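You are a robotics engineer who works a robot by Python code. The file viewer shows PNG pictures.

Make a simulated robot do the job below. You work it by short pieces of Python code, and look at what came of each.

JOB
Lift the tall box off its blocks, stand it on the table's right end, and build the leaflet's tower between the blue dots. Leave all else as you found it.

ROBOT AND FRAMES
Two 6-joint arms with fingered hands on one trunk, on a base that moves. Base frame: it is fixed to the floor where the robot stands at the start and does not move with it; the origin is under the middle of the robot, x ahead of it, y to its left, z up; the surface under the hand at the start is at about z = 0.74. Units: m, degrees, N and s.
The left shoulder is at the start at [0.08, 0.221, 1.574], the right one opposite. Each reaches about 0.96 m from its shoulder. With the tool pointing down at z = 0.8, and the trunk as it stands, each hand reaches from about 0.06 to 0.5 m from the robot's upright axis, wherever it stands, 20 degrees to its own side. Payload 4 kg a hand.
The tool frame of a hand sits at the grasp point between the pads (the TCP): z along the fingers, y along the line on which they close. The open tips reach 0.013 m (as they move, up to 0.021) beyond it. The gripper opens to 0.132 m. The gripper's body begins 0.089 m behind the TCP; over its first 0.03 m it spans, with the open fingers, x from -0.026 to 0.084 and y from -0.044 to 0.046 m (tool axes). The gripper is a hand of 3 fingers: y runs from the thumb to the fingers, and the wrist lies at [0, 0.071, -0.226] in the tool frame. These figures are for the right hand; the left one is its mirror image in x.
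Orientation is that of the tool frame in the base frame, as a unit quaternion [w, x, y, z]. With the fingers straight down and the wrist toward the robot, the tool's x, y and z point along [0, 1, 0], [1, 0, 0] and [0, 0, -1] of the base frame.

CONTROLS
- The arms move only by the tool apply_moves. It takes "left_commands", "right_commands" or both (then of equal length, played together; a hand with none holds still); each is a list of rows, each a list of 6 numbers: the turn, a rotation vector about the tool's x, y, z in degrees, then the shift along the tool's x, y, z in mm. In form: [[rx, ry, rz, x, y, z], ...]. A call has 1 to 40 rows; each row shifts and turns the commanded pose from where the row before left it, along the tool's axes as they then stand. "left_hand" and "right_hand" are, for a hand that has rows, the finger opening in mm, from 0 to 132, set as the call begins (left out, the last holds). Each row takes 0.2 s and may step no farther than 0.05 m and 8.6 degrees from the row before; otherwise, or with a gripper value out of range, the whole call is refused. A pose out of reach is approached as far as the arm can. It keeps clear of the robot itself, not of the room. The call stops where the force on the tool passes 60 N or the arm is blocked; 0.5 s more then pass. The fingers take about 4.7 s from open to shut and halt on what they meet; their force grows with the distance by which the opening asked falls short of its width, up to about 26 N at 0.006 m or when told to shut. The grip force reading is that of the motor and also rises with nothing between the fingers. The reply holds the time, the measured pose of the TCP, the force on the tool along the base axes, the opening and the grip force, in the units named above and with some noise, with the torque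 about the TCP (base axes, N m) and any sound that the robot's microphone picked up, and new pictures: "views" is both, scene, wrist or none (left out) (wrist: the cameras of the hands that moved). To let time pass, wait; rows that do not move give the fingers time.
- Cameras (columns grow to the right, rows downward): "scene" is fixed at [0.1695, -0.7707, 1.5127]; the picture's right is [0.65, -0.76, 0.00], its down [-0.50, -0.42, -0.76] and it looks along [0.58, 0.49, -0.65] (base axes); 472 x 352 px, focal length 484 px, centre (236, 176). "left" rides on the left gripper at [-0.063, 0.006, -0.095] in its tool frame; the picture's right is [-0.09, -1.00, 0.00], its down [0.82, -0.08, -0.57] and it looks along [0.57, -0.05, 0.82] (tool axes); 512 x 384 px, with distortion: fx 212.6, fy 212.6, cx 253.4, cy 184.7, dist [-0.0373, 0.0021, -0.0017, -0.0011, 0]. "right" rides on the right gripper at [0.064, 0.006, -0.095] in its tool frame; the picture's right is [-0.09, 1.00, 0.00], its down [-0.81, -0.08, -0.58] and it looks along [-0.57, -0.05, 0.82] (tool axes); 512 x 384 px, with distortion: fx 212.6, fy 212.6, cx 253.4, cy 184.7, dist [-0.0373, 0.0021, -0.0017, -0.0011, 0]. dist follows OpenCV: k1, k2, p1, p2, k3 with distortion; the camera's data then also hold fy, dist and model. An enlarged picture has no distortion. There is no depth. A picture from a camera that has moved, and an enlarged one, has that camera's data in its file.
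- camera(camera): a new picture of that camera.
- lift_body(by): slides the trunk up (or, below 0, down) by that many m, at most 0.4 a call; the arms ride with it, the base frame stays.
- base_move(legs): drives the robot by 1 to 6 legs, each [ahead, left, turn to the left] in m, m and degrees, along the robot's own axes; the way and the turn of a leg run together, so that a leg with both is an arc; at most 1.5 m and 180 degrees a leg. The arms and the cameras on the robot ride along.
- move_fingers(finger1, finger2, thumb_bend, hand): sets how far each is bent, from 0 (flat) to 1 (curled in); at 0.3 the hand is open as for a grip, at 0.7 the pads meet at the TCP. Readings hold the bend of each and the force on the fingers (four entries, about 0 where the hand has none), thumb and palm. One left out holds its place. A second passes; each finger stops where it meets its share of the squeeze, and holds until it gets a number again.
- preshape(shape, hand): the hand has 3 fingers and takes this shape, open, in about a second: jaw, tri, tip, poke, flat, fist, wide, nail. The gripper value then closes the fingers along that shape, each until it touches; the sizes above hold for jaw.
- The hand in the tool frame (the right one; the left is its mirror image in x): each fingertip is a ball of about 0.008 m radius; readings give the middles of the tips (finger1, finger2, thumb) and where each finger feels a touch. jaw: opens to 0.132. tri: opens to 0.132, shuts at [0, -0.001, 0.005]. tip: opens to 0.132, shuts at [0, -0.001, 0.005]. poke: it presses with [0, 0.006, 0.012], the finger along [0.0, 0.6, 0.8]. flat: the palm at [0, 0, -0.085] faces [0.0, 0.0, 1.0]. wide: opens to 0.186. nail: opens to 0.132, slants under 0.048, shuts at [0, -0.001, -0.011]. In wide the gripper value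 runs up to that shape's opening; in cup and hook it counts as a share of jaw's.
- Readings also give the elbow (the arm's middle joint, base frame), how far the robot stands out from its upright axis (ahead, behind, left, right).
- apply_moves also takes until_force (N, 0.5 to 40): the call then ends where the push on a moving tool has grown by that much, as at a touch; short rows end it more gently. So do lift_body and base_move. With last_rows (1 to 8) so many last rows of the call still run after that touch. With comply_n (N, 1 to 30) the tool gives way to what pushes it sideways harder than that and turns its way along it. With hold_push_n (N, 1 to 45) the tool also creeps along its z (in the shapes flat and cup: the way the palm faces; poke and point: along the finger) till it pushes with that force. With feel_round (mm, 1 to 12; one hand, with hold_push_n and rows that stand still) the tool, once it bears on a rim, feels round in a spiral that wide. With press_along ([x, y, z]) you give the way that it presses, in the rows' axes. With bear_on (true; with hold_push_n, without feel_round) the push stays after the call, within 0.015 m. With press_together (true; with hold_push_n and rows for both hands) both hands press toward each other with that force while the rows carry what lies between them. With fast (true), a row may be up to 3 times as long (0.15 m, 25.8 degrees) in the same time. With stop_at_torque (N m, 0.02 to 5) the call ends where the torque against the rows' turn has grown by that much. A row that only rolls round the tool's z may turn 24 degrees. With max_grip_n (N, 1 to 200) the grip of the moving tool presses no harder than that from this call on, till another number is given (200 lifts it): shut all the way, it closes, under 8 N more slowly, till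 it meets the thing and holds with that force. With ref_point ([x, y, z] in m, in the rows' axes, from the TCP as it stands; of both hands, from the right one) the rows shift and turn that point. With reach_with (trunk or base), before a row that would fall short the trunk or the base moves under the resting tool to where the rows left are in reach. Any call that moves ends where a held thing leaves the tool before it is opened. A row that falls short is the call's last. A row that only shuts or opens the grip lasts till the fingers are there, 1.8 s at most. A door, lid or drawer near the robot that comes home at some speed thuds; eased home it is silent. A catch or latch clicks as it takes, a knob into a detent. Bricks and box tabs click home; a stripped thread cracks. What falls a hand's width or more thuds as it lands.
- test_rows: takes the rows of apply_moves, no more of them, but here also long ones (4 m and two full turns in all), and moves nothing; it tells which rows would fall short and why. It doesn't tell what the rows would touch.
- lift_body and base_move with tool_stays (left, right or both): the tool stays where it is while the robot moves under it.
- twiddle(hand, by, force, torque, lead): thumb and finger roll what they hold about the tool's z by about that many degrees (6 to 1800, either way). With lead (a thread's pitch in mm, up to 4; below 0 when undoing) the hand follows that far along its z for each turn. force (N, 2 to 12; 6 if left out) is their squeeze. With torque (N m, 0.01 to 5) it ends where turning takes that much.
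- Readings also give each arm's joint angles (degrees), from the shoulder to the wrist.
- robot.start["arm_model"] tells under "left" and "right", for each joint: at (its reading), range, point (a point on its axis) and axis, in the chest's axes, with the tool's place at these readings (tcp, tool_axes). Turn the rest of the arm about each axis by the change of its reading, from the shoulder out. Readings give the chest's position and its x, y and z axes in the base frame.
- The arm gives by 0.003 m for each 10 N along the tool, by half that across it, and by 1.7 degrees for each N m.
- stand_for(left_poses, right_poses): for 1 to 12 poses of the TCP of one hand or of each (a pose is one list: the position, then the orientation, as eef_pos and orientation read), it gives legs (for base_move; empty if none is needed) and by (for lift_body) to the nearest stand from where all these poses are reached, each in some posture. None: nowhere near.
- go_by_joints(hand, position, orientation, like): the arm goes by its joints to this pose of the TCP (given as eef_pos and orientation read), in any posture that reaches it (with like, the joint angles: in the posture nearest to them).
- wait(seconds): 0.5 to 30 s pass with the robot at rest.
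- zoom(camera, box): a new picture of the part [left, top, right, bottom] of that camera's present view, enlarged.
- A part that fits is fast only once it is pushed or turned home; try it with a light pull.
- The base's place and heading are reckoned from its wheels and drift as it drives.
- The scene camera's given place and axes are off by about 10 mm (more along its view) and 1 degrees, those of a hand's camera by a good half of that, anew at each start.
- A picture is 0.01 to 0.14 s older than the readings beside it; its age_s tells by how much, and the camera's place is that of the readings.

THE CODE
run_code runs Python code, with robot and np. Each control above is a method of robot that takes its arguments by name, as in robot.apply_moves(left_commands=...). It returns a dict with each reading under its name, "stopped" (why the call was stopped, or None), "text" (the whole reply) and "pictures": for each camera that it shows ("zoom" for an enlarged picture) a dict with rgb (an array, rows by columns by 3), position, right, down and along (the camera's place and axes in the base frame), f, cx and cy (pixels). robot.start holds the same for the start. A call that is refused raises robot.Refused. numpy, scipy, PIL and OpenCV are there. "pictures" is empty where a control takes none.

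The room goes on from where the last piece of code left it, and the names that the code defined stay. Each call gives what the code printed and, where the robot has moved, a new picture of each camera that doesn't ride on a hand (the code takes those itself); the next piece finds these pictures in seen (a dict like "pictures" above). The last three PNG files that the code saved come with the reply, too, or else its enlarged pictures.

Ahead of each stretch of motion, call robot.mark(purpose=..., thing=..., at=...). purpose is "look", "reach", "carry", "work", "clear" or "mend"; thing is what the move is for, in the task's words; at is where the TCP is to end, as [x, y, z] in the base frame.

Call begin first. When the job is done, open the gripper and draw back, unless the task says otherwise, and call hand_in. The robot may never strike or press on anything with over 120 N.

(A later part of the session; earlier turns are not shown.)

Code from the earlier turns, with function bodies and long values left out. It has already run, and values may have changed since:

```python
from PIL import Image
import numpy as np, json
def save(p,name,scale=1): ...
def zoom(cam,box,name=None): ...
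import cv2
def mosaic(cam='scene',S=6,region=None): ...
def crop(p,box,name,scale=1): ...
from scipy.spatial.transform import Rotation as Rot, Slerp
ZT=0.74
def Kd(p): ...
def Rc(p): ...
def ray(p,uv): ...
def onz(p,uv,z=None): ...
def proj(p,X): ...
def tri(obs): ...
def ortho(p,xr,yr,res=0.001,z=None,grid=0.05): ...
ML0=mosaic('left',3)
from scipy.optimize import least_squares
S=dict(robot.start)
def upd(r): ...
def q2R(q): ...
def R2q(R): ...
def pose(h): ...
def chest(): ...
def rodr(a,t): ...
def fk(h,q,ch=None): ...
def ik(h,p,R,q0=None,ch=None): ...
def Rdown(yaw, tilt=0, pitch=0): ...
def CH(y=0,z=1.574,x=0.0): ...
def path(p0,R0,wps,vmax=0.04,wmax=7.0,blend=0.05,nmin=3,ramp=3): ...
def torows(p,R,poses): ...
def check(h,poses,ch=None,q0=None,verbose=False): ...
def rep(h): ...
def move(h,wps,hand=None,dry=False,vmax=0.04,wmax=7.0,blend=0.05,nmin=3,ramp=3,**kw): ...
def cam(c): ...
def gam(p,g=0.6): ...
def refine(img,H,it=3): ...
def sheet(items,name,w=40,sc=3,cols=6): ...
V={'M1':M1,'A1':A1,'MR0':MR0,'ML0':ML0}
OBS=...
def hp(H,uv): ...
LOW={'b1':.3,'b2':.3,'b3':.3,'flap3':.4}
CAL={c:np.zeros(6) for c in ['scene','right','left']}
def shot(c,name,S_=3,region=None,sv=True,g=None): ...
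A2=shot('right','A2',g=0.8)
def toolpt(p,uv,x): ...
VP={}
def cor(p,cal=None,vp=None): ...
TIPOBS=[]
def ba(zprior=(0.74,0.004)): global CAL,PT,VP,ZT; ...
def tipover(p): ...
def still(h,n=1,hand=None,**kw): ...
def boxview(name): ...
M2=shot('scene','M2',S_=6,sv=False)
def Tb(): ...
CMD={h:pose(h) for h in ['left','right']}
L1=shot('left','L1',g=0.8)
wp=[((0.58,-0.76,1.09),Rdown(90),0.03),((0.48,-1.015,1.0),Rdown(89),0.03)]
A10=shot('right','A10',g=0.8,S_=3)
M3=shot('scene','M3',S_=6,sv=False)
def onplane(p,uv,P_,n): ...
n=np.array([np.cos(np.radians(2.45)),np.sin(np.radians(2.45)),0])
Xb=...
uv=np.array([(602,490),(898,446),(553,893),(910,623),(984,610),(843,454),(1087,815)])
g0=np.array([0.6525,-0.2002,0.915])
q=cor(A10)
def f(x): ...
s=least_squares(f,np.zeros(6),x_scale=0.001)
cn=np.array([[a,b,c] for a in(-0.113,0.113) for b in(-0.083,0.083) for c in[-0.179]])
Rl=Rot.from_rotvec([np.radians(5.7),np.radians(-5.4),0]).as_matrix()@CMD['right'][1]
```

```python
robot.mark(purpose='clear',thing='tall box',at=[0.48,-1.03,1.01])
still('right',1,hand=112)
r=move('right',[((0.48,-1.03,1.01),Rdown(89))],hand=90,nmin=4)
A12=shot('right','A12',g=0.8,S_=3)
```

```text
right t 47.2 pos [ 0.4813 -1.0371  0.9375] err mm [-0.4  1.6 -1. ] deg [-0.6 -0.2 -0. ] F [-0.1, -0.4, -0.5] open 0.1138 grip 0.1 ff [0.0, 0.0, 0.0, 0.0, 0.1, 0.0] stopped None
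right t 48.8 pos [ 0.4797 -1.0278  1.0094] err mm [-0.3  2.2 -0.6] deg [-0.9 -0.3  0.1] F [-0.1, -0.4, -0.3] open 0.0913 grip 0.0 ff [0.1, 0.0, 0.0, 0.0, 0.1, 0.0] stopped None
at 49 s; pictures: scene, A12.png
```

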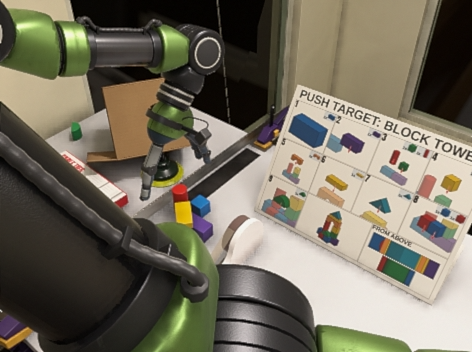

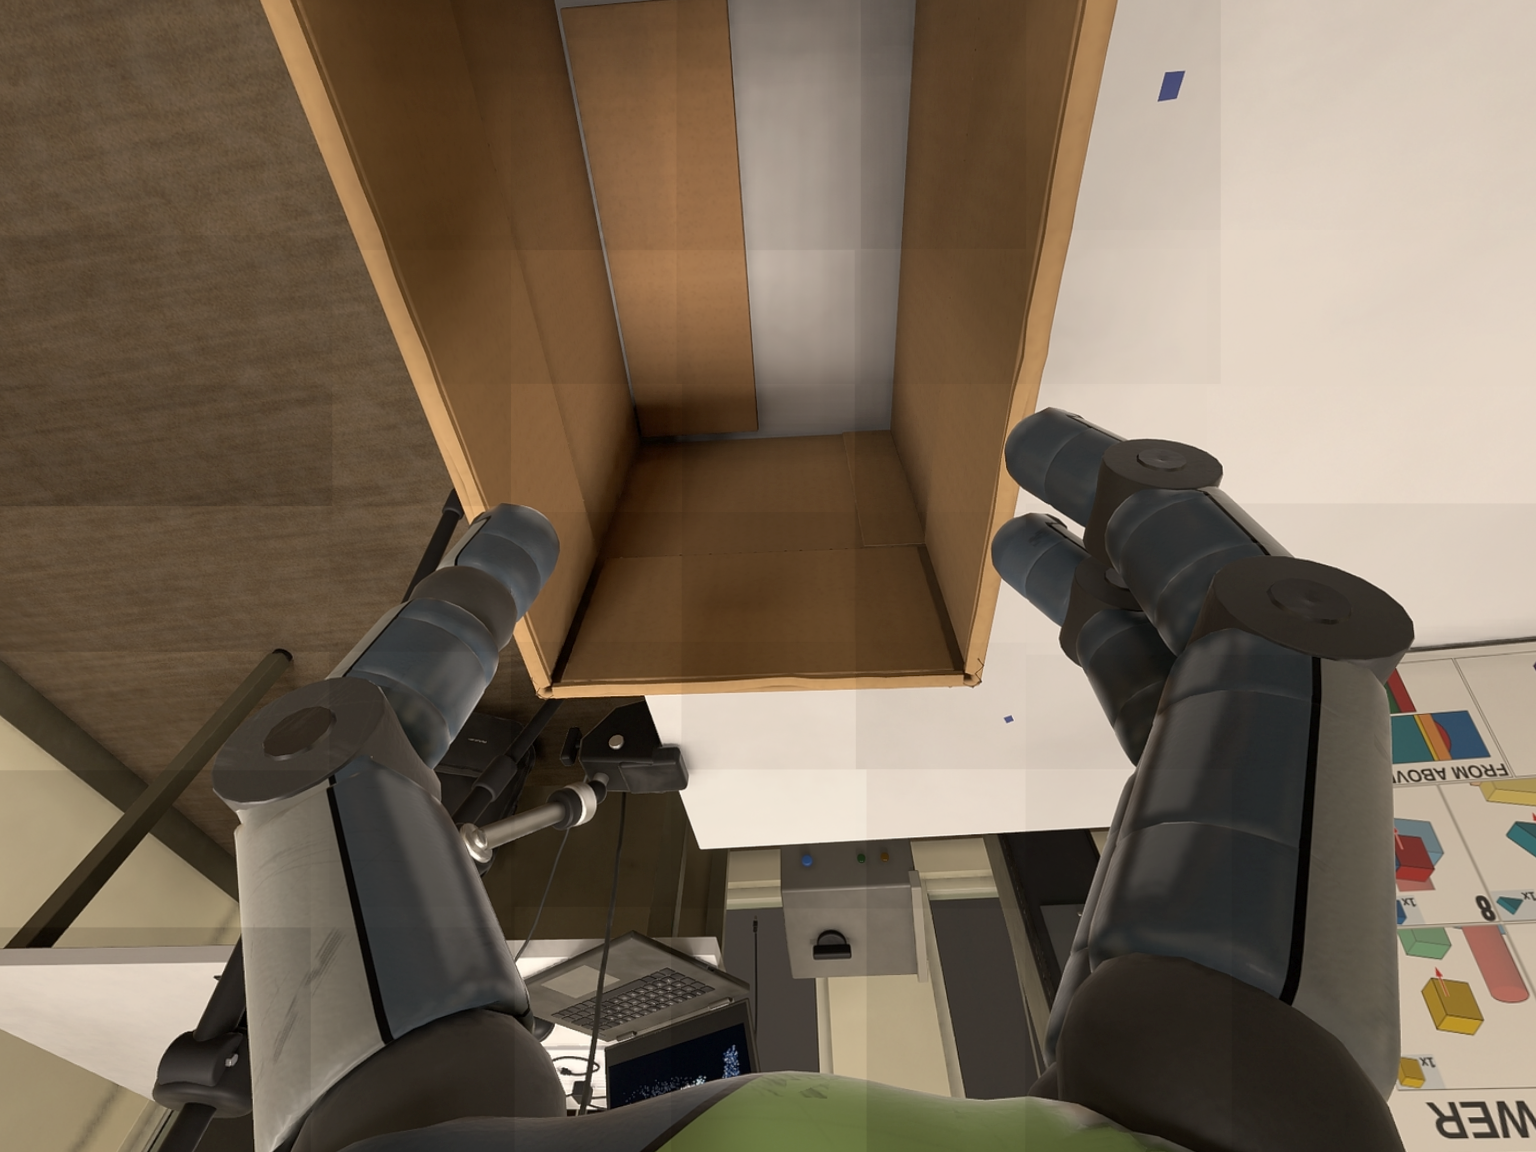

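```python
for k in V: V[k]['ep']=1 if k in('L1','A9','A10','A11','A12') else 0
EPN=1;EP={0:np.zeros(3)}
def cor(p,cal=None,vp=None,ep=None):
    d=(cal or CAL)[p['cam']]+(VP if vp is None else vp).get(p.get('name'),0);R=Rot.from_matrix(Rc(p)).as_matrix();R2=R@Rot.from_rotvec(d[3:]).as_matrix();P_=np.array(p['position'])+R@d[:3]
    if p['cam']!='scene' and p.get('ep',EPN)!=EPN:
        e=(EP if ep is None else ep)[p['ep']];Q=rodr(np.array([0,0,1.]),e[2]);c=np.array([0.6,-0.4,0]);P_=Q@(P_-c)+c+[e[0],e[1],0];R2=Q@R2
    q=dict(p);q.update(position=P_,right=R2[:,0],down=R2[:,1],along=R2[:,2]);return q
def shot(c,name,S_=3,region=None,sv=True,g=0.8):
    p=mosaic(c,S_,region);p['cam']=c;V[name]=p;p['ep']=EPN;p['name']=name
    if c!='scene': p['tips']=S[c+'_fingertips'];p['tool']=pose(c)
    if sv: save(gam(p,g) if g else p,name+'.png')
    return p
def ba(zprior=(0.738,0.004),quiet=False):
    global CAL,ZT,PT,VP,EP
    for k in V:V[k]['name']=k
    names=list(OBS);X0=np.array([tri([(cor(V[k]),uv) for k,uv in OBS[n].items()])[0] for n in names])
    cs=['scene','right','left'];vs=[k for k in V if any(k in o for o in OBS.values())];hv=[k for k in vs if V[k]['cam']!='scene'];n1=19+6*len(hv);n0=n1+3*EPN
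    II={k:[i for i,n in enumerate(names) if k in OBS[n]] for k in vs};UV={k:np.array([OBS[names[i]][k] for i in II[k]]) for k in vs};WW={k:np.array([LOW.get(names[i],1) for i in II[k]])[:,None] for k in vs}
    TI=[i for i,n in enumerate(names) if n.startswith('T_')]
    def f(x):
        cal={c:x[6*i:6*i+6] for i,c in enumerate(cs)};X=x[n0:].reshape(-1,3);r=[];vp=dict(zip(hv,x[19:n1].reshape(-1,6)));ep=dict(enumerate(x[n1:n0].reshape(-1,3)))
        for k in vs: r.append(((proj(cor(V[k],cal,vp,ep),X[II[k]])-UV[k])*WW[k]).ravel())
        for k,j,uv in TIPOBS:
            tp,tR=V[k]['tool'];r.append((proj(cor(dict(V[k],ep=EPN),cal,{}),tp+tR@np.array(V[k]['tips'][j]))[0]-uv)/5)
        r.append((X[TI,2]-x[18])/0.0005)
        r.append(x[:6]/np.array([.01,.01,.02,.015,.015,.015]));r.append(x[6:18]/np.tile([.005,.005,.007,.009,.009,.009],2));r.append([(x[18]-zprior[0])/zprior[1]])
        r.append(x[19:n1]/np.tile([.0005]*3+[.002]*3,len(hv)));r.append(x[n1:n0]/0.01)
        return np.concatenate(r)
    s=least_squares(f,np.r_[CAL['scene'],CAL['right'],CAL['left'],ZT,np.zeros(6*len(hv)),np.ravel([EP[i] for i in range(EPN)]),X0.ravel()],loss='soft_l1',f_scale=2,x_scale=0.001,max_nfev=15)
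    x=s.x;CAL={c:x[6*i:6*i+6] for i,c in enumerate(cs)};ZT=x[18];PT=dict(zip(names,x[n0:].reshape(-1,3)));VP=dict(zip(hv,x[19:n1].reshape(-1,6)));EP=dict(enumerate(x[n1:n0].reshape(-1,3)))
    sd=np.sqrt(np.diag(np.linalg.inv(s.jac.T@s.jac)))
    print('rms',np.sqrt((s.fun**2).mean()),'max',np.abs(s.fun).max(),'ZT',ZT,sd[18],'EP',EP)
    for i,c in enumerate(cs):print(c,(CAL[c][:3]*1000).round(1),np.degrees(CAL[c][3:]).round(2),'sd',(sd[6*i:6*i+3]*1000).round(1),np.degrees(sd[6*i+3:6*i+6]).round(2))
    if not quiet:
        for k in hv:print(k,(VP[k][:3]*1000).round(1),np.degrees(VP[k][3:]).round(2))
    for n,o in OBS.items():
        e={k:float(np.linalg.norm(proj(cor(V[k]),PT[n])[0]-uv).round(1)) for k,uv in o.items()}
        if max(e.values())>3: print(n,e)
def addobs(k,d):
    for n,uv in d.items(): OBS.setdefault(n,{})[k]=uv
for n in ['green1','green2','tri1','tri2','tri3','y1','y2','y3','bl1','bl2','bl3','strip']: OBS.pop(n)
addobs('L1',dict(cyl2=(574,505),card=(881,671),card2=(874,690),card3=(821,871),flap=(737,845),flap3=(641,786),T_k1=(1228,121),T_k2=(1334,142),p1=(1046,371),p2=(1526,404),p3=(971,603),p4=(1354,625),T_s1=(5,373),bc1=(482,348),bc2=(565,353),pu1=(595,213),pu2=(687,216)))
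addobs('M1',dict(cyl2=(1078,1136),T_k1=(878,1917),T_k2=(756,2011),p1=(850,1500),p2=(383,1868),p3=(634,1348),p4=(163,1677),T_s1=(1567,929),bc1=(1263,1214),bc2=(1208,1256),pu1=(1279,1348),pu2=(1220,1392)))
addobs('A12',dict(T_dot2=(1171,86),T_dot3=(1008,719),L0=(1469,711),L4=(1412,710)))
addobs('MR0',dict(T_dot2=(693,812)));addobs('A1',dict(T_dot3=(104,660),p1=(771,85)))
sheet([(n+' '+k,V[k] if k!='M1' or n not in('cyl2','T_s1','bc1','bc2','pu1','pu2') else M3,uv) for n,o in OBS.items() for k,uv in o.items() if 'L1' in o or 'A12' in o],'c.png',w=22,sc=4,cols=9)
ba()
print(onz(cor(A12),[(701,849),(645,698),(641,444),(891,430)]))
for n in ['T_dot1','T_dot2','T_dot3','cyl2','p1','p2','p3','p4']:print(n,PT[n])
Image.fromarray(np.vstack([tipover(dict(p,ep=EPN))[350:650,250:1300] for p in (A12,MR0_ if 0 else A2,L1)])).resize((1575,1350)).save('d.png')
```

```text
rms 0.5855448894345556 max 3.740805154490772 ZT 0.7356078695140592 0.0031294452099704527 EP {0: array([ 0.0005, -0.0046,  0.0008])}
scene [ 1.7  0.1 -8.7] [ 0.8  -0.46 -0.2 ] sd [2.2 3.5 3.1] [0.14 0.16 0.12]
right [-0.9 -0.8 -5.8] [-0.25 -0.53  0.  ] sd [0.7 2.1 2.5] [0.15 0.13 0.17]
left [-1.8  0.6 -2. ] [ 0.21 -0.19 -0.23] sd [1.9 2.4 2.7] [0.18 0.18 0.19]
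A1 [0.3 0.2 0.2] [-0.1   0.03 -0.06]
MR0 [-0.   0.2 -0.3] [-0.02  0.04 -0.  ]
ML0 [-0.  -0.  -0.1] [ 0.02 -0.02  0.02]
A2 [-0.2 -0.3 -0.1] [ 0.07 -0.01  0.06]
L1 [-0.   0.   0.1] [-0.01  0.01 -0.03]
A12 [-0.1 -0.   0.1] [ 0.03 -0.1   0.  ]
bc2 {'L1': 2.4, 'M1': 3.7}
[[ 1.0645 -1.1674  0.7356]
 [ 0.8209 -1.175   0.7356]
 [ 0.5829 -1.1241  0.7356]
 [ 0.59   -0.9642  0.7356]]
T_dot1 [ 0.4484 -0.3943  0.7356]
T_dot2 [ 0.4286 -0.8352  0.7356]
T_dot3 [ 0.8764 -0.8615  0.7355]
cyl2 [ 0.6986 -0.1488  0.8026]
p1 [ 0.5218 -0.2265  0.8088]
p2 [ 0.3422 -0.2325  0.8106]
p3 [ 0.5185 -0.1183  0.8095]
p4 [ 0.3378 -0.1241  0.8112]
[[1043.9678  448.1494]]
[[1022.2236  552.7601]]
[[500.3723 550.3604]]
[[1083.0088  437.4009]]
[[1058.3189  548.3471]]
[[477.953  549.5902]]
[[362.7257 454.6706]]
[[400.0557 561.686 ]]
[[1162.2835  576.7049]]
at 49 s; pictures: c.png, d.png
```

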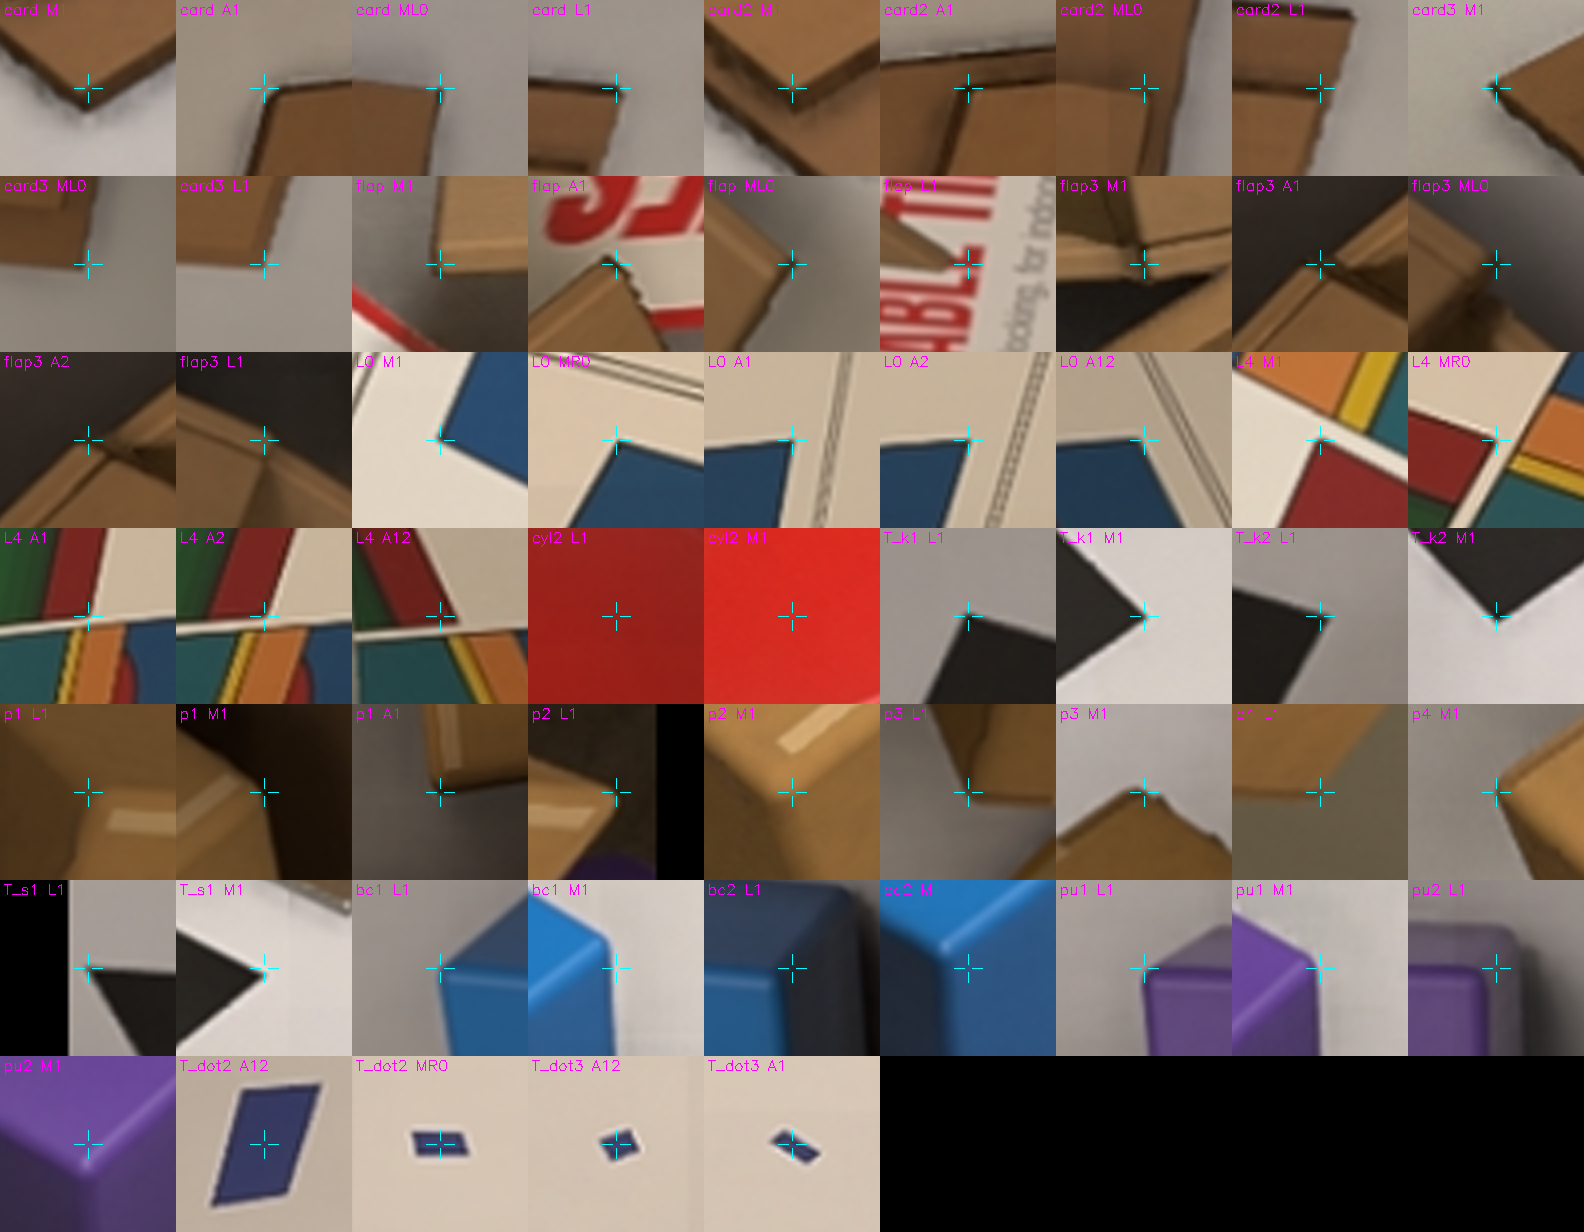

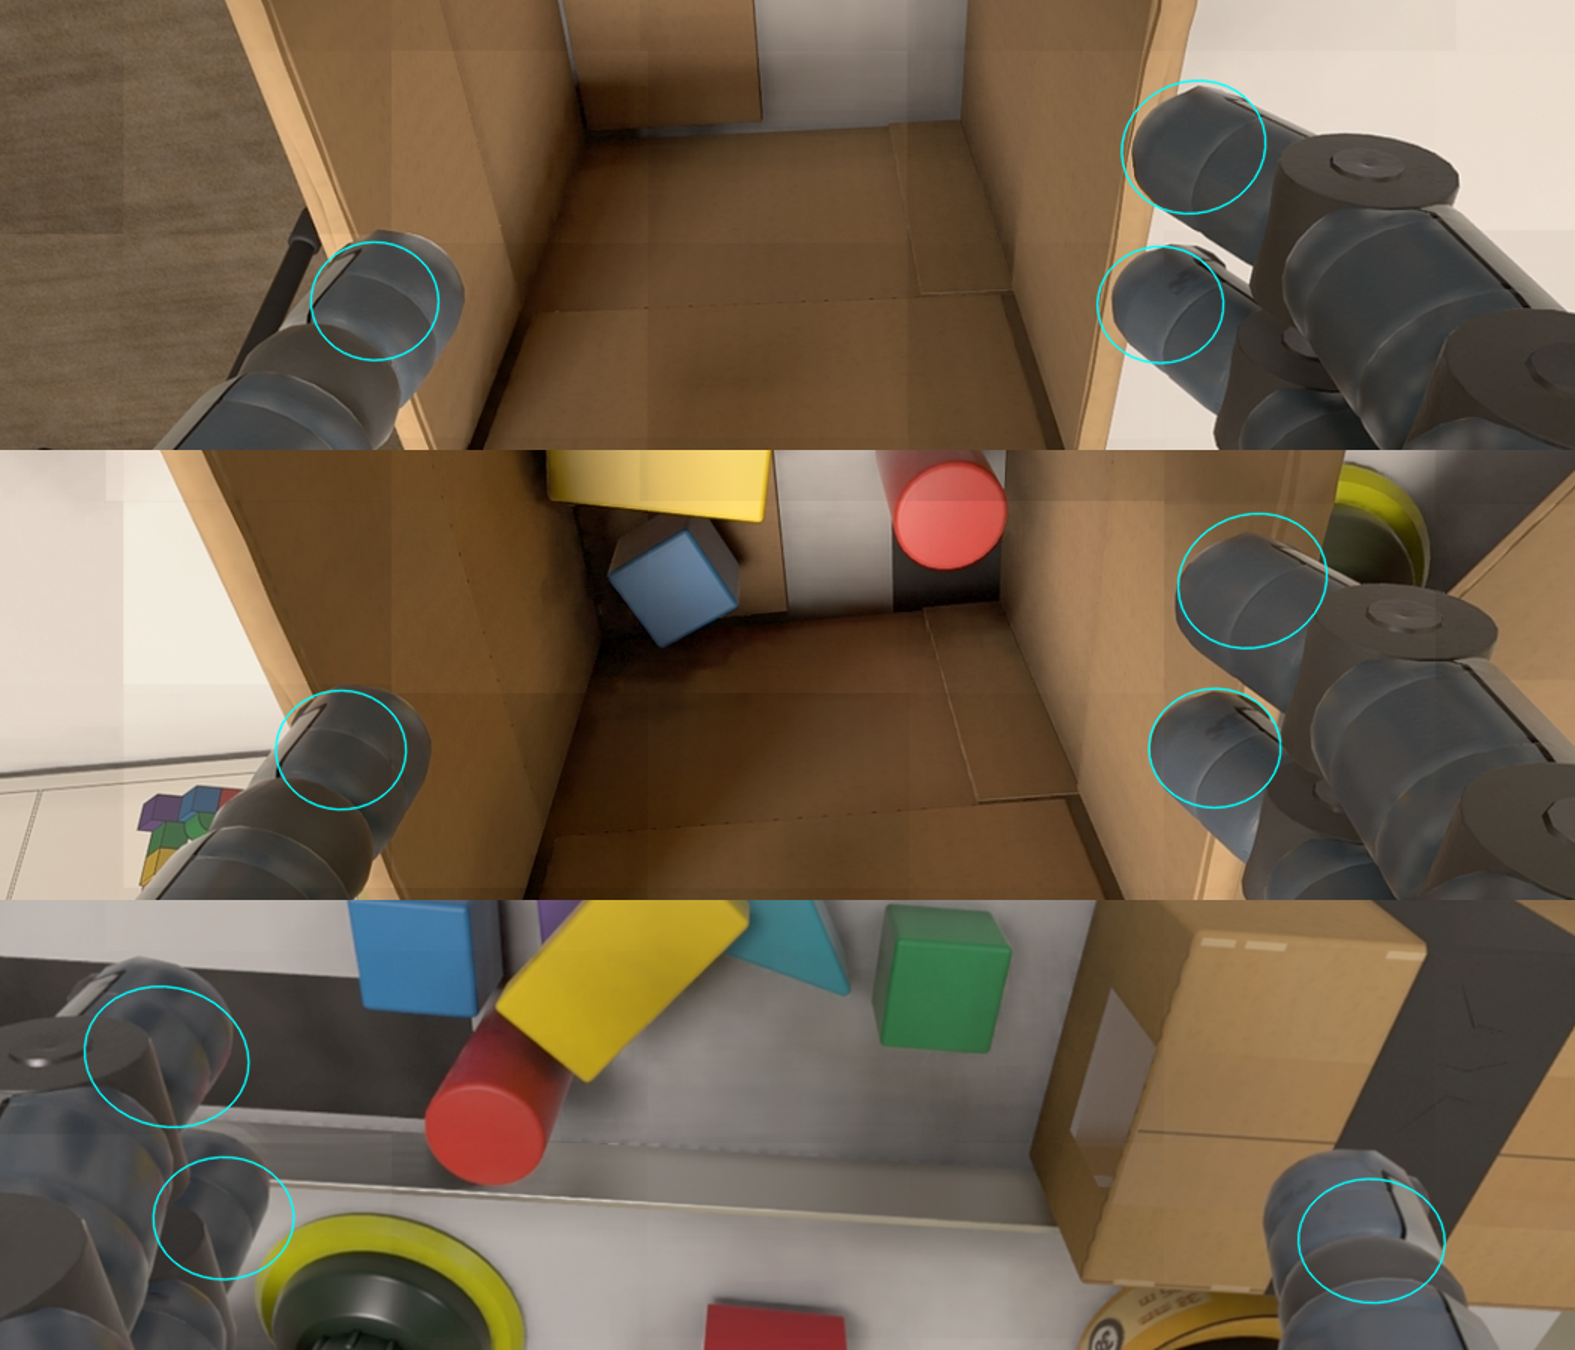

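```python
for n in ['bc1','bc2','pu1','pu2']:OBS.pop(n)
TIPOBS=[('A12',2,(510,551)),('A12',0,(1049,450)),('A12',1,(1029,550)),('A2',2,(488,555)),('A2',0,(1079,448)),('A2',1,(1056,548)),('L1',0,(355,433)),('L1',1,(387,543)),('L1',2,(1149,566))]
ba(quiet=True)
U=0.0335
def prism(poly,d):
    # poly in (x,z), extruded along y
    n=len(poly);v=np.array([(x,s*d/2,z) for s in(-1,1) for x,z in poly],float)
    F=[list(range(n)),list(range(2*n-1,n-1,-1))]+[[i,i+n,(i+1)%n+n,(i+1)%n] for i in range(n)]
    return v,F
def rect(a,b):return [(-a/2,-b/2),(a/2,-b/2),(a/2,b/2),(-a/2,b/2)]
def mk(kind,u):
    if kind=='cube':v,F=prism(rect(u,u),u)
    if kind=='long':v,F=prism(rect(2*u,u),u)
    if kind=='plank':v,F=prism(rect(2*u,u/2),u)
    if kind=='tri':v,F=prism([(-.9*u,-u/3),(.9*u,-u/3),(.915*u,-u/3+.07*u),(.03*u,2*u/3-.03*u),(-.03*u,2*u/3-.03*u),(-.915*u,-u/3+.07*u)],u)
    if kind=='half':v,F=prism([(.7*u*np.cos(t),.7*u*np.sin(t)) for t in np.linspace(0,np.pi,15)],u)
    if kind=='arch':v,F=prism([(-1.25*u,-u/2)]+[(-.55*u*np.cos(t),-u/2+.55*u*np.sin(t)) for t in np.linspace(0,np.pi,11)]+[(1.25*u,-u/2),(1.25*u,u/2),(-1.25*u,u/2)],u)
    if kind=='cyl':
        v,F=prism([(u/2*np.cos(t),u/2*np.sin(t)) for t in np.linspace(0,2*np.pi,33)[:-1]],2*u);v=v@Rot.from_euler('x',90,degrees=True).as_matrix().T
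    N=[];E={}
    for j,f in enumerate(F):
        n=sum(np.cross(v[f[i]],v[f[(i+1)%len(f)]]) for i in range(len(f)));N.append(n/np.linalg.norm(n))
        for i in range(len(f)):E.setdefault(tuple(sorted((f[i],f[(i+1)%len(f)]))),[]).append(j)
    return v,F,np.array(N),E
def edges(kind,p,R,q,u=None,sil=False):
    v,F,N,E=mk(kind,u or U);o=R.T@(q['position']-p);vis=[N[j]@(o-v[f[0]])>0 for j,f in enumerate(F)];out=[]
    for (a,b),(j,k) in E.items():
        if vis[j]!=vis[k] or (not sil and vis[j] and N[j]@N[k]<0.8): out.append((v[a],v[b],N[j]+N[k],N[j]@N[k]<0.8))
    return out
HUE={'red':(172,6),'orange':(7,19),'yellow':(19,32),'green':(55,82),'teal':(86,99),'blue':(99,114),'purple':(122,160)}
def cmask(q,col):
    h=cv2.cvtColor(cv2.GaussianBlur(q['rgb'],(0,0),0.7),cv2.COLOR_RGB2HSV);a,b=HUE[col];H=h[...,0]
    return (((H>=a)&(H<=b)) if a<b else ((H>=a)|(H<=b)))&(h[...,1]>(110 if col in('red','orange','yellow') else 30))
from scipy.ndimage import map_coordinates
B={}
def fit(name,views,free='xya',rng=(14,8,4,3),fu=False,sil=False,pr=True):
    b=B[name];qs=[cor(V[k]) for k in views];ims=[cv2.GaussianBlur(255*(q['rgb']/255.)**0.7,(0,0),0.8) for q in qs];ms=[cmask(q,b['col']) for q in qs]
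    sel=[{'x':0,'y':1,'z':2,'r':3,'p':4,'a':5}[c] for c in free]+([6] if fu else []);u=b.get('u',U) if fu else U
    for w in rng:
        data=[]
        for q,im,m in zip(qs,ims,ms):
            X=[];D=[];O=[]
            for a,c,n,sharp in edges(b['kind'],b['p'],b['R'],q,u,sil):
                L=np.linalg.norm(c-a);k=max(1,int(L/0.002))
                for t in (np.linspace(0.12,0.88,k) if k>2 else [0.5]): X.append(a+t*(c-a)-(n/np.linalg.norm(n)*0.0003 if sharp else 0));D.append((c-a)/L);O.append(n)
            X=np.array(X);W=X@b['R'].T+b['p'];uv=proj(q,W);t=proj(q,W+np.array(D)@b['R'].T*1e-4)-uv;t/=np.linalg.norm(t,axis=1,keepdims=True)+1e-12;nn=np.c_[-t[:,1],t[:,0]]
            nn*=np.sign(((proj(q,W+np.array(O)@b['R'].T*1e-4)-uv)*nn).sum(1))[:,None]
            ss=np.arange(-w,w+.01,.5);pp=uv[:,None]+ss[None,:,None]*nn[:,None]-0.5
            smp=lambda P:np.stack([map_coordinates(im[...,c],[P[...,1],P[...,0]],order=1,mode='nearest') for c in range(3)],-1)
            d=smp(pp+nn[:,None])-smp(pp-nn[:,None]);g=np.linalg.norm(d-0.6*d.mean(-1,keepdims=True),axis=-1)
            pi=pp-3*nn[:,None];ins=map_coordinates(m.astype(float),[pi[...,1],pi[...,0]],order=0)
            g=g*ins*(1-0.3*np.abs(ss)/w);j=g.argmax(1);ok=(g.max(1)>6)&(j>0)&(j<len(ss)-1)
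            data.append((q,X[ok],(uv+ss[j][:,None]*nn)[ok],nn[ok]))
        def f(x):
            d=np.zeros(7);d[sel]=x;R=Rot.from_rotvec(d[3:6]).as_matrix()@b['R']
            return np.concatenate([((proj(q,(X*(1+d[6]))@R.T+b['p']+d[:3])-T)*nn).sum(1) for q,X,T,nn in data if len(X)]+[d/np.array([.005]*3+[.15]*3+[.1])])
        s=least_squares(f,np.zeros(len(sel)),loss='cauchy',f_scale=max(0.8,w/4),x_scale=np.array([.001]*3+[.03]*4)[sel])
        d=np.zeros(7);d[sel]=s.x;b['p']=b['p']+d[:3];b['R']=Rot.from_rotvec(d[3:6]).as_matrix()@b['R'];u*=1+d[6]
    if fu:b['u']=u
    if pr:print(name,b['p'],'ZYX',Rot.from_matrix(b['R']).as_euler('ZYX',degrees=True).round(1),'u',round(u,4),'n',[len(x[1]) for x in data],'med',np.median(np.abs(s.fun)).round(2),'inl',(np.abs(s.fun)<1.5).mean().round(2))
def over(views,names,fn='ov.png',pad=60,size=760):
    tiles=[]
    for k in views:
        q=cor(V[k]);segs=[proj(q,np.array([a,c])@B[n]['R'].T+B[n]['p']) for n in names for a,c,_,_ in edges(B[n]['kind'],B[n]['p'],B[n]['R'],q)]
        al=np.vstack(segs);al=al[(al[:,0]>-50)&(al[:,1]>-50)&(al[:,0]<q['rgb'].shape[1]+50)&(al[:,1]<q['rgb'].shape[0]+50)]
        if not len(al):continue
        c=(al.min(0)+al.max(0))/2;w=(al.max(0)-al.min(0)).max()+2*pad;sc=size/w;o=c-w/2
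        t=cv2.warpAffine(gam(q,0.8)['rgb'],np.array([[sc,0,-(o[0]-.5)*sc],[0,sc,-(o[1]-.5)*sc]]),(size,size),flags=cv2.INTER_CUBIC)
        for sg in segs: cv2.polylines(t,[np.int32((sg-o)*sc*16)],False,(255,255,255),1,cv2.LINE_AA,4)
        cv2.putText(t,k,(5,20),0,0.7,(255,0,255),2);tiles.append(t)
    Image.fromarray(np.hstack(tiles)).save(fn)
def RZ(a):return Rot.from_euler('z',a,degrees=True).as_matrix()
def RX(a):return Rot.from_euler('x',a,degrees=True).as_matrix()
def RY(a):return Rot.from_euler('y',a,degrees=True).as_matrix()
def yawof(d):return np.degrees(np.arctan2(d[1],d[0]))
def fromtop(name,kind,col,view,uv,ztop,h):
    C=onz(cor(V[view]),uv,ztop);p=C.mean(0);p[2]-=h/2;B[name]=dict(kind=kind,col=col,p=p,R=RZ(yawof(C[1]-C[0])))
fromtop('bcube','cube','blue','L1',[(482,348),(563,353),(566,428),(493,423)],ZT+U,U)
fromtop('gcube','cube','green','L1',[(845,379),(924,381),(910,452),(838,448)],ZT+U,U)
fromtop('plank','plank','yellow','L1',[(690,297),(582,421),(641,471),(750,361)],ZT+1.5*U,U/2)
C=onz(cor(L1),[(595,213),(686,215)],ZT+U);d=RZ(-90)@(C[1]-C[0]);d/=np.linalg.norm(d);B['purple']=dict(kind='long',col='purple',p=C.mean(0)+d*U-[0,0,U/2],R=RZ(yawof(d)))
B['cyl']=dict(kind='cyl',col='red',p=np.r_[PT['cyl2'][:2],ZT+U],R=np.eye(3))
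C=onz(cor(L1),[(757,277),(816,412)],ZT+U);R_=RZ(yawof(C[1]-C[0]))@RX(90);B['tri']=dict(kind='tri',col='teal',p=C.mean(0)+R_[:,2]*U*.3-[0,0,U/2],R=R_)
R_=RZ(yawof(PT['a1']-PT['a2']))@RX(90);B['arch']=dict(kind='arch',col='orange',p=np.r_[(PT['a1']+PT['a3'])[:2]/2,ZT+U/2],R=R_)
for n,vs in [('bcube',['L1','M3','A8']),('gcube',['L1','M2','A8']),('plank',['L1','M3','A8']),('purple',['L1','M3','A8']),('cyl',['L1','M3','A8']),('tri',['L1','M2','A8']),('arch',['MR0','M2','A1','A2'])]: fit(n,vs,'xyza' if n!='plank' else 'xyzrpa',fu=True)
over(['L1','M2'],['bcube','gcube','plank','purple','cyl','tri']);over(['MR0','M2'],['arch'],'c.png',size=500)
```

```text
rms 0.5775008199802699 max 3.1812402118681575 ZT 0.7369440983667721 0.0011694505411885007 EP {0: array([-0.0002, -0.0038,  0.0011])}
scene [  0.4  -0.8 -10.7] [ 0.82 -0.51 -0.31] sd [2.  2.5 1.8] [0.14 0.13 0.1 ]
right [-1.6 -1.3 -7.8] [-0.38 -0.46 -0.05] sd [0.4 0.6 0.7] [0.13 0.09 0.11]
left [ 0.2  3.4 -2.4] [ 0.31 -0.2  -0.42] sd [0.7 0.7 0.8] [0.17 0.17 0.14]
flap {'M1': 1.9, 'A1': 1.8, 'ML0': 0.5, 'L1': 3.2}
bcube [ 0.7223 -0.1833  0.754 ] ZYX [-178.5    0.     0. ] u 0.0336 n [111, 110, 106] med 0.38 inl 0.89
gcube [ 0.5669 -0.1862  0.7534] ZYX [-178.4    0.     0. ] u 0.0335 n [113, 119, 97] med 0.4 inl 0.87
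plank [ 0.6615 -0.1933  0.7792] ZYX [50.2  1.5  1.2] u 0.0343 n [173, 145, 166] med 0.2 inl 0.9
purple [ 0.6706 -0.2231  0.7539] ZYX [92.7  0.   0. ] u 0.0333 n [96, 103, 79] med 0.11 inl 0.91
cyl [ 0.697  -0.1458  0.7695] ZYX [2.3 0.  0. ] u 0.0344 n [95, 86, 105] med 0.32 inl 0.97
tri [ 0.62   -0.2064  0.7526] ZYX [119.9   0.   90. ] u 0.0341 n [117, 134, 102] med 0.42 inl 0.73
arch [ 0.6366 -0.455   0.7529] ZYX [115.9   0.   90. ] u 0.0344 n [250, 239, 187, 199] med 0.48 inl 0.91
at 49 s; pictures: ov.png, c.png
```

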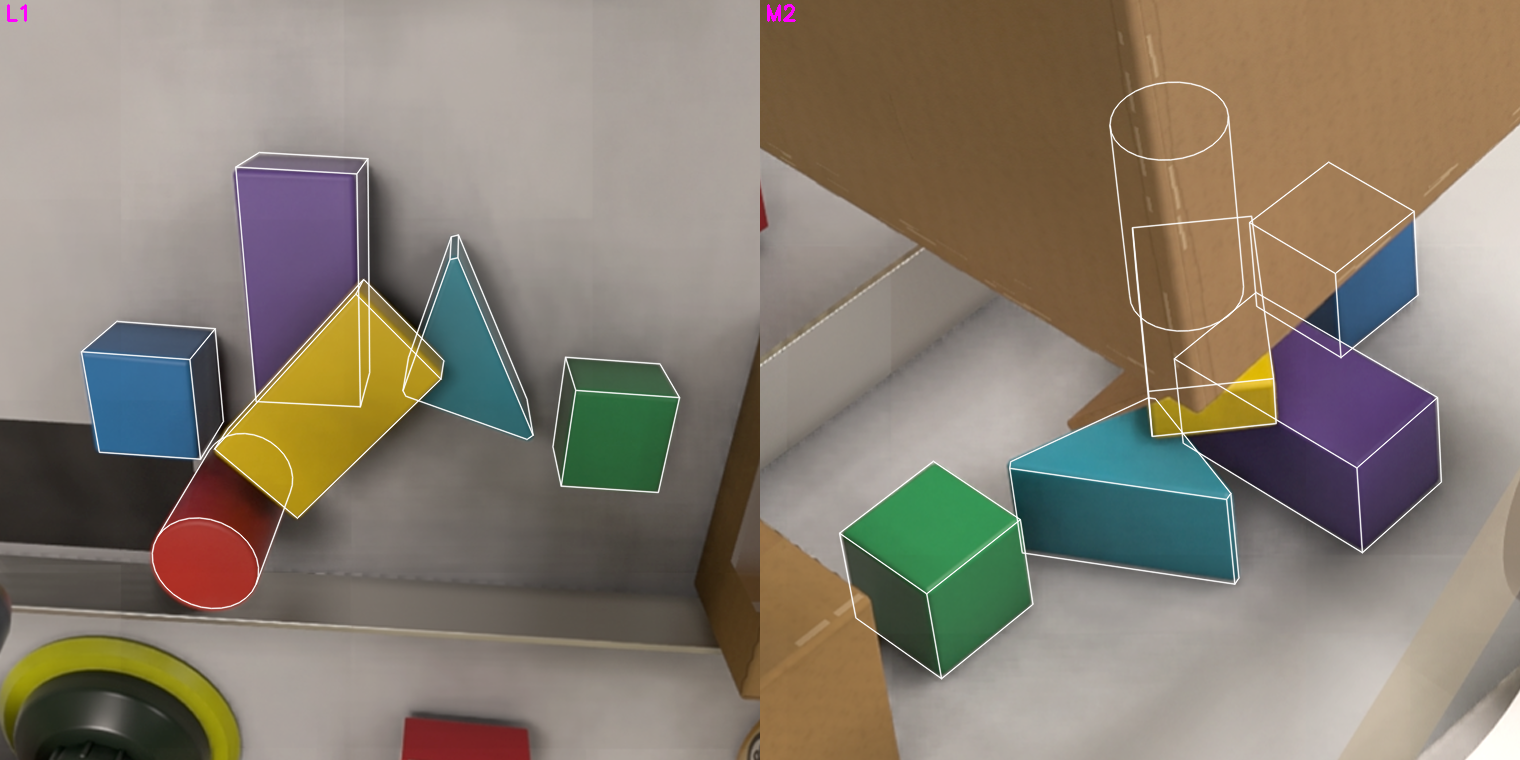

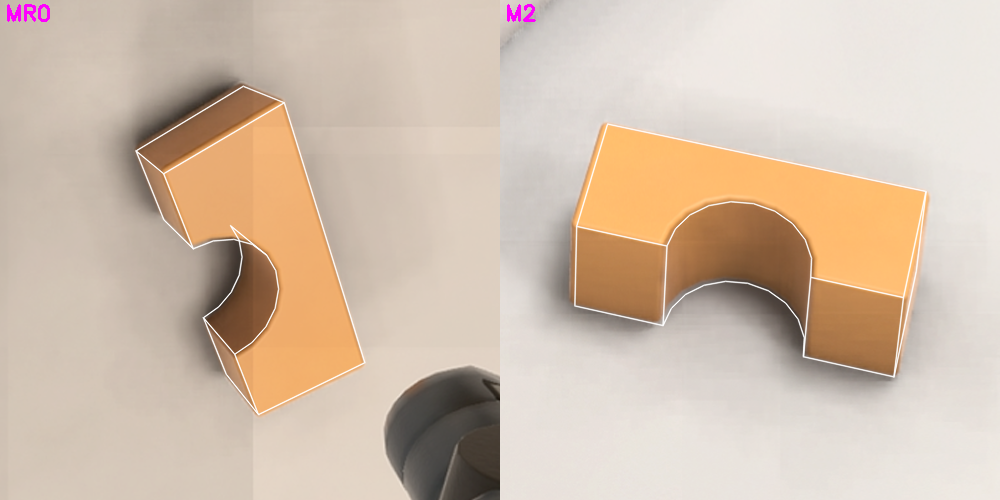

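```python
U=0.034
L1b=shot('left','L1b',S_=6,region=(180,240,400,340),g=0.7)
C=onz(cor(L1),[(1003,866),(1080,872)],ZT+U);print(C,onz(cor(L1),[(1000,829),(1076,839)]))
C=onz(cor(L1),[(1000,829),(1076,839)]);d=RZ(-90)@(C[1]-C[0]);d/=np.linalg.norm(d)
B['blong']=dict(kind='long',col='blue',p=C.mean(0)+d*U/2+[0,0,U/2],R=RZ(yawof(C[1]-C[0])))
C=onz(cor(L1),[(1020,882),(1059,870)],ZT+U);d=RZ(-90)@(C[1]-C[0]);d/=np.linalg.norm(d)
B['rcube']=dict(kind='cube',col='red',p=C.mean(0)+d*U/2+[0,0,U/2],R=RZ(yawof(C[1]-C[0])))
C=onz(cor(ML0),[(463,695),(503,655)],ZT+U);print(C,np.linalg.norm(C[0]-C[1]));R_=RZ(yawof(C[0]-C[1]))@RX(90);B['half']=dict(kind='half',col='green',p=C.mean(0)-[0,0,U/2],R=R_)
C=onz(cor(M2),[(618,2000),(711,2043),(546,2093)],ZT+U);B['ycube']=dict(kind='cube',col='yellow',p=(C[1]+C[2])/2-[0,0,U/2],R=RZ(yawof(C[1]-C[0])))
fit('blong',['L1b','ML0'],'xya');fit('rcube',['L1b'],'xya');fit('half',['ML0','M3'],'xyza',fu=True);fit('ycube',['M2','MR0','L1'],'xyza',fu=True)
over(['L1b','ML0'],['blong','rcube'],size=500);over(['ML0','M3'],['half'],'c.png',size=500,pad=30);over(['M2','MR0','L1'],['ycube'],'d.png',size=400)
```

```text
[[0.3964 0.1697 0.7709]
 [0.3338 0.1717 0.7709]] [[0.3871 0.1735 0.7369]
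 [0.3194 0.181  0.7369]]
[[0.7219 0.3123 0.7709]
 [0.6932 0.2759 0.7709]] 0.04634497778761724
blong [0.3545 0.196  0.7539] ZYX [168.4   0.    0. ] u 0.034 n [126, 47] med 1.01 inl 0.74
rcube [0.3517 0.1977 0.7879] ZYX [-143.2    0.     0. ] u 0.034 n [115] med 0.27 inl 0.88
half [0.7075 0.295  0.7557] ZYX [52.7  0.  90. ] u 0.0333 n [77, 76] med 0.02 inl 0.99
ycube [ 0.3577 -0.3104  0.7538] ZYX [-75.   0.   0.] u 0.0336 n [71, 49, 94] med 0.45 inl 0.87
at 49 s; pictures: ov.png, c.png, d.png
```

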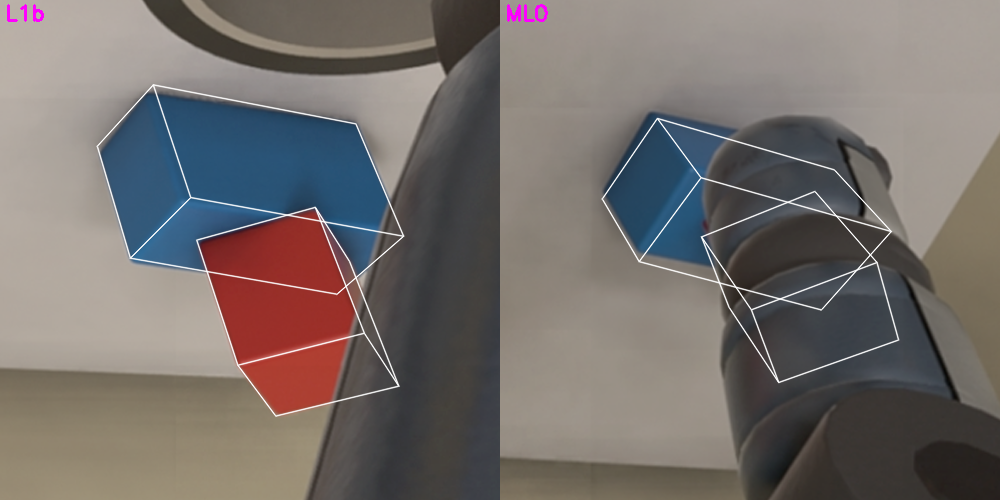

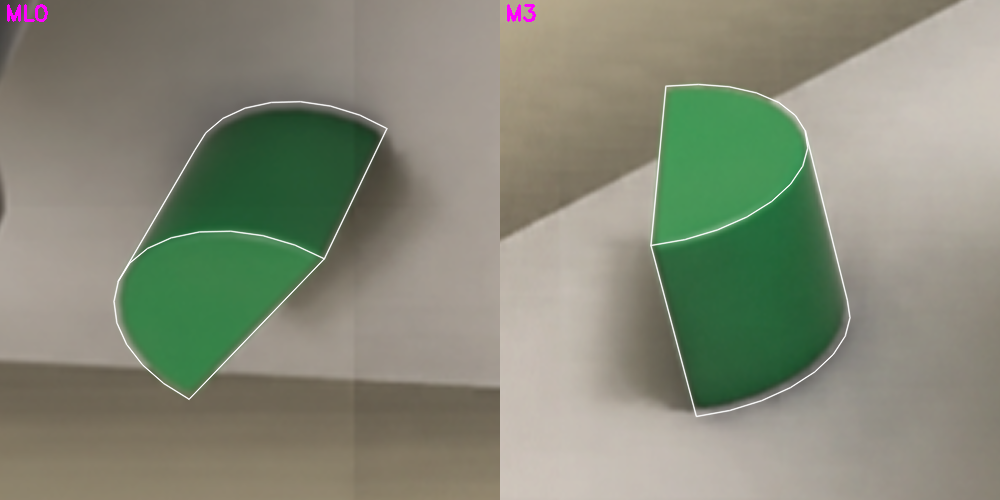

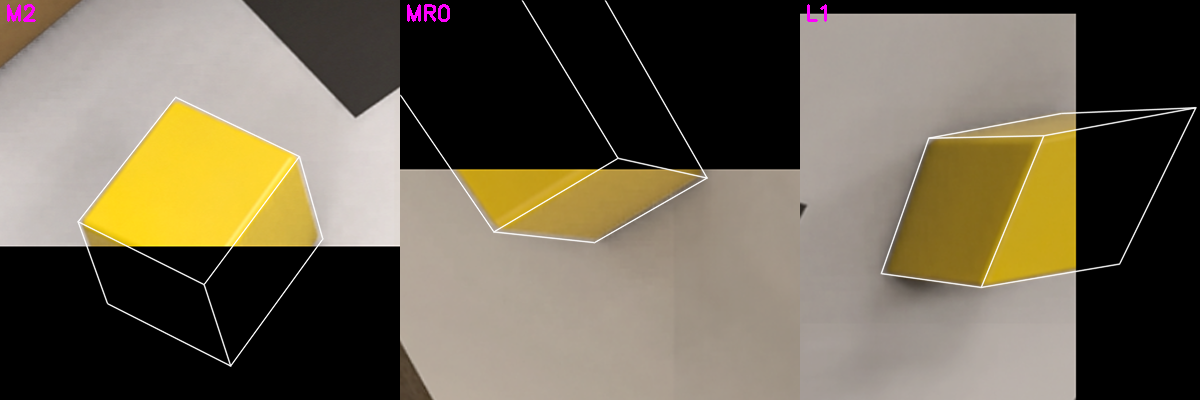

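```python
TC=np.array([0.58,-0.62])
def CHz(z):
    p,R=chest();return (np.array([p[0],p[1],z]),R)
def seed(h,p,R):
    sh=chest()[0]+[0.075,0.221 if h=='left' else -0.221,0];w=p+R@[0,0.071,-0.226];hd=yawof(w-sh);rel=(yawof(R[:,1])-hd+180)%360-180;s=1 if h=='left' else -1
    return [s*hd,35,0,60,s*35*np.sin(np.radians(rel)),-90,s*rel]
def feas(h,p,R,zc):
    q,e=ik(h,np.array(p),R,seed(h,np.array(p),R),CHz(zc));return q,e
def show(lab,h,p,Rs,zs=(1.30,1.36,1.42)):
    for a in Rs:
        s=f'{lab:8s}{h[0]} {str(a):14s}'
        for zc in zs:
            q,e=feas(h,p,Rdown(*a),zc);q2,e2=feas(h,np.array(p)+[0,0,0.09],Rdown(*a),zc)
            s+=f' | {"ok" if e<1 else "--"}{"ok" if e2<1 else "--"} {q[3]:4.0f}{q[5]:5.0f}{q[6]:5.0f}'
        print(s)
show('rcube','left',(0.352,0.198,0.797),[(-53,),(-143,),(127,)])
show('rpark','left',(0.49,-0.60,0.763),[(-90,),(-180,),(90,)])
show('blong','left',(0.354,0.196,0.76),[(-102,),(-102,10),(-102,-10)])
show('blongP','left',(0.58,-0.586,0.76),[(-180,),(-180,10),(-180,-10)])
show('plank','left',(0.66,-0.193,0.785),[(-40,),(140,)])
show('plankP','left',(0.58,-0.62,0.89),[(-180,),(0,),(90,)])
show('plank','right',(0.66,-0.193,0.785),[(-40,),(140,)])
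show('purple','right',(0.671,-0.236,0.76),[(3,),(183,)])
show('purpleP','right',(0.58,-0.667,0.76),[(0,),(180,)])
show('gcube','right',(0.567,-0.186,0.76),[(90,),(-90,)])
show('gcubeP','right',(0.58,-0.65,0.795),[(90,),(-90,),(0,),(180,)])
show('cyl','right',(0.697,-0.146,0.795),[(-90,),(-120,),(150,)])
show('ycube','right',(0.358,-0.31,0.76),[(-75,),(-165,),(105,)])
show('arch','right',(0.637,-0.455,0.76),[(-64,),(116,)])
show('tri','right',(0.62,-0.206,0.77),[(30,),(210,)])
show('tri','left',(0.62,-0.206,0.77),[(30,),(210,)])
show('bcube','right',(0.722,-0.183,0.76),[(-90,),(180,)])
show('bcube','left',(0.722,-0.183,0.76),[(-90,),(90,)])
show('half','left',(0.715,0.289,0.77),[(143,15),(143,-15)])
```

```text
rcube   l (-53,)         | ok--  117 -105 -108 | okok  109  -97 -101 | okok   99  -90  -95
rcube   l (-143,)        | okok  125  -75  161 | okok  117  -64  159 | okok  107  -55  156
rcube   l (127,)         | ----  114 -115   85 | ----  104 -115   78 | ok--   93 -108   71
rpark   l (-90,)         | --ok   12 -102  -30 | ----   12  -94  -27 | ----   12  -86  -25
rpark   l (-180,)        | okok   57  -74 -114 | okok   42  -64 -106 | --ok   12  -48  -89
rpark   l (90,)          | okok   64  -64  137 | okok   51  -54  131 | okok   28  -40  118
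blong   l (-102,)        | okok  120  -72 -148 | okok  110  -62 -144 | okok   99  -53 -139
blong   l (-102, 10)     | okok  121  -65 -151 | okok  112  -55 -149 | okok  101  -45 -146
blong   l (-102, -10)    | okok  116  -78 -147 | okok  107  -70 -141 | okok   96  -61 -135
blongP  l (-180,)        | okok   39  -63 -116 | --ok   12  -47 -100 | --ok   12  -40  -93
blongP  l (-180, 10)     | okok   54  -60 -117 | okok   36  -48 -108 | --ok   12  -33  -89
blongP  l (-180, -10)    | --ok   12  -59 -108 | --ok   12  -52 -103 | ----   12  -45  -96
plank   l (-40,)         | ----    2 -110  -24 | ----   34 -115  -27 | ----   12  -98  -22
plank   l (140,)         | okok   92  -73  148 | okok   83  -63  144 | okok   72  -54  139
plankP  l (-180,)        | okok   51  -78 -124 | okok   41  -69 -118 | okok   12  -54 -105
plankP  l (0,)           | ----   12 -104   48 | ----   12  -97   45 | ----   12  -90   42
plankP  l (90,)          | okok   56  -74  136 | okok   47  -65  131 | okok   31  -54  123
plank   r (-40,)         | okok   37 -101   68 | --ok   12  -86   58 | --ok   12  -78   54
plank   r (140,)         | okok   57  -86 -101 | okok   44  -77  -94 | --ok   12  -61  -78
purple  r (3,)           | ----   12 -106   22 | ----   12  -97   21 | ----   12  -89   19
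purple  r (183,)         | okok   71  -62 -148 | okok   60  -53 -143 | okok   43  -41 -136
purpleP r (0,)           | ----   83 -115  -24 | ----   28 -115  -17 | ok--   47 -114  -17
purpleP r (180,)         | okok  103  -69  158 | okok   94  -59  155 | okok   83  -49  152
gcube   r (90,)          | ----   53 -115  -55 | ok--   40 -106  -48 | --ok   12  -88  -38
gcube   r (-90,)         | okok   81  -79  122 | okok   71  -71  116 | okok   57  -62  108
gcubeP  r (90,)          | okok   99 -101 -108 | okok   90  -93 -102 | okok   80  -85  -96
gcubeP  r (-90,)         | ----   92 -115   84 | ok--   82 -112   76 | ok--   71 -104   70
gcubeP  r (0,)           | ----   94 -115  -23 | ----   76 -115  -20 | ----   48 -115  -16
gcubeP  r (180,)         | okok  108  -74  162 | okok  100  -64  159 | okok   90  -55  157
cyl     r (-90,)         | okok   43  -71  112 | okok   12  -55   97 | --ok   12  -48   91
cyl     r (-120,)        | okok   55  -60  146 | okok   40  -49  140 | --ok   12  -31  124
cyl     r (150,)         | okok   37  -74 -103 | --ok   12  -59  -90 | --ok   12  -52  -84
ycube   r (-75,)         | okok  121  -92  113 | okok  112  -84  106 | okok  101  -76  100
ycube   r (-165,)        | okok  125  -73 -142 | okok  115  -63 -138 | okok  104  -55 -132
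ycube   r (105,)         | ----  116 -115  -69 | ----  104 -115  -62 | ok--   91 -111  -56
arch    r (-64,)         | ok--   75 -113   76 | ok--   64 -105   69 | okok   49  -95   62
arch    r (116,)         | okok   85  -93 -106 | okok   76  -85  -99 | okok   63  -77  -92
tri     r (30,)          | ----   18 -115    3 | ----   12 -104    3 | ----   12  -95    3
tri     r (210,)         | ----   82  -62 -172 | ----   72  -52 -172 | ----   59  -41 -172
tri     l (30,)          | ----   73 -115   54 | ----   58 -115   46 | ok--   43 -106   40
tri     l (210,)         | okok   95  -79 -131 | okok   85  -71 -125 | okok   74  -62 -119
bcube   r (-90,)         | okok   26  -65  101 | --ok   12  -53   90 | ----   12  -46   84
bcube   r (180,)         | okok   45  -55 -137 | okok   17  -38 -124 | --ok   12  -28 -112
bcube   l (-90,)         | okok   49  -99  -76 | okok   28  -87  -67 | --ok   12  -73  -57
bcube   l (90,)          | okok   58  -90   94 | okok   44  -81   86 | --ok   12  -64   71
half    l (143, 15)      | ----   12  -71   94 | ----   12  -64   90 | ----   12  -57   85
half    l (143, -15)     | okok   49  -67   92 | okok   30  -56   82 | --ok   12  -44   67
at 49 s; pictures: none, as the robot has not moved
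```

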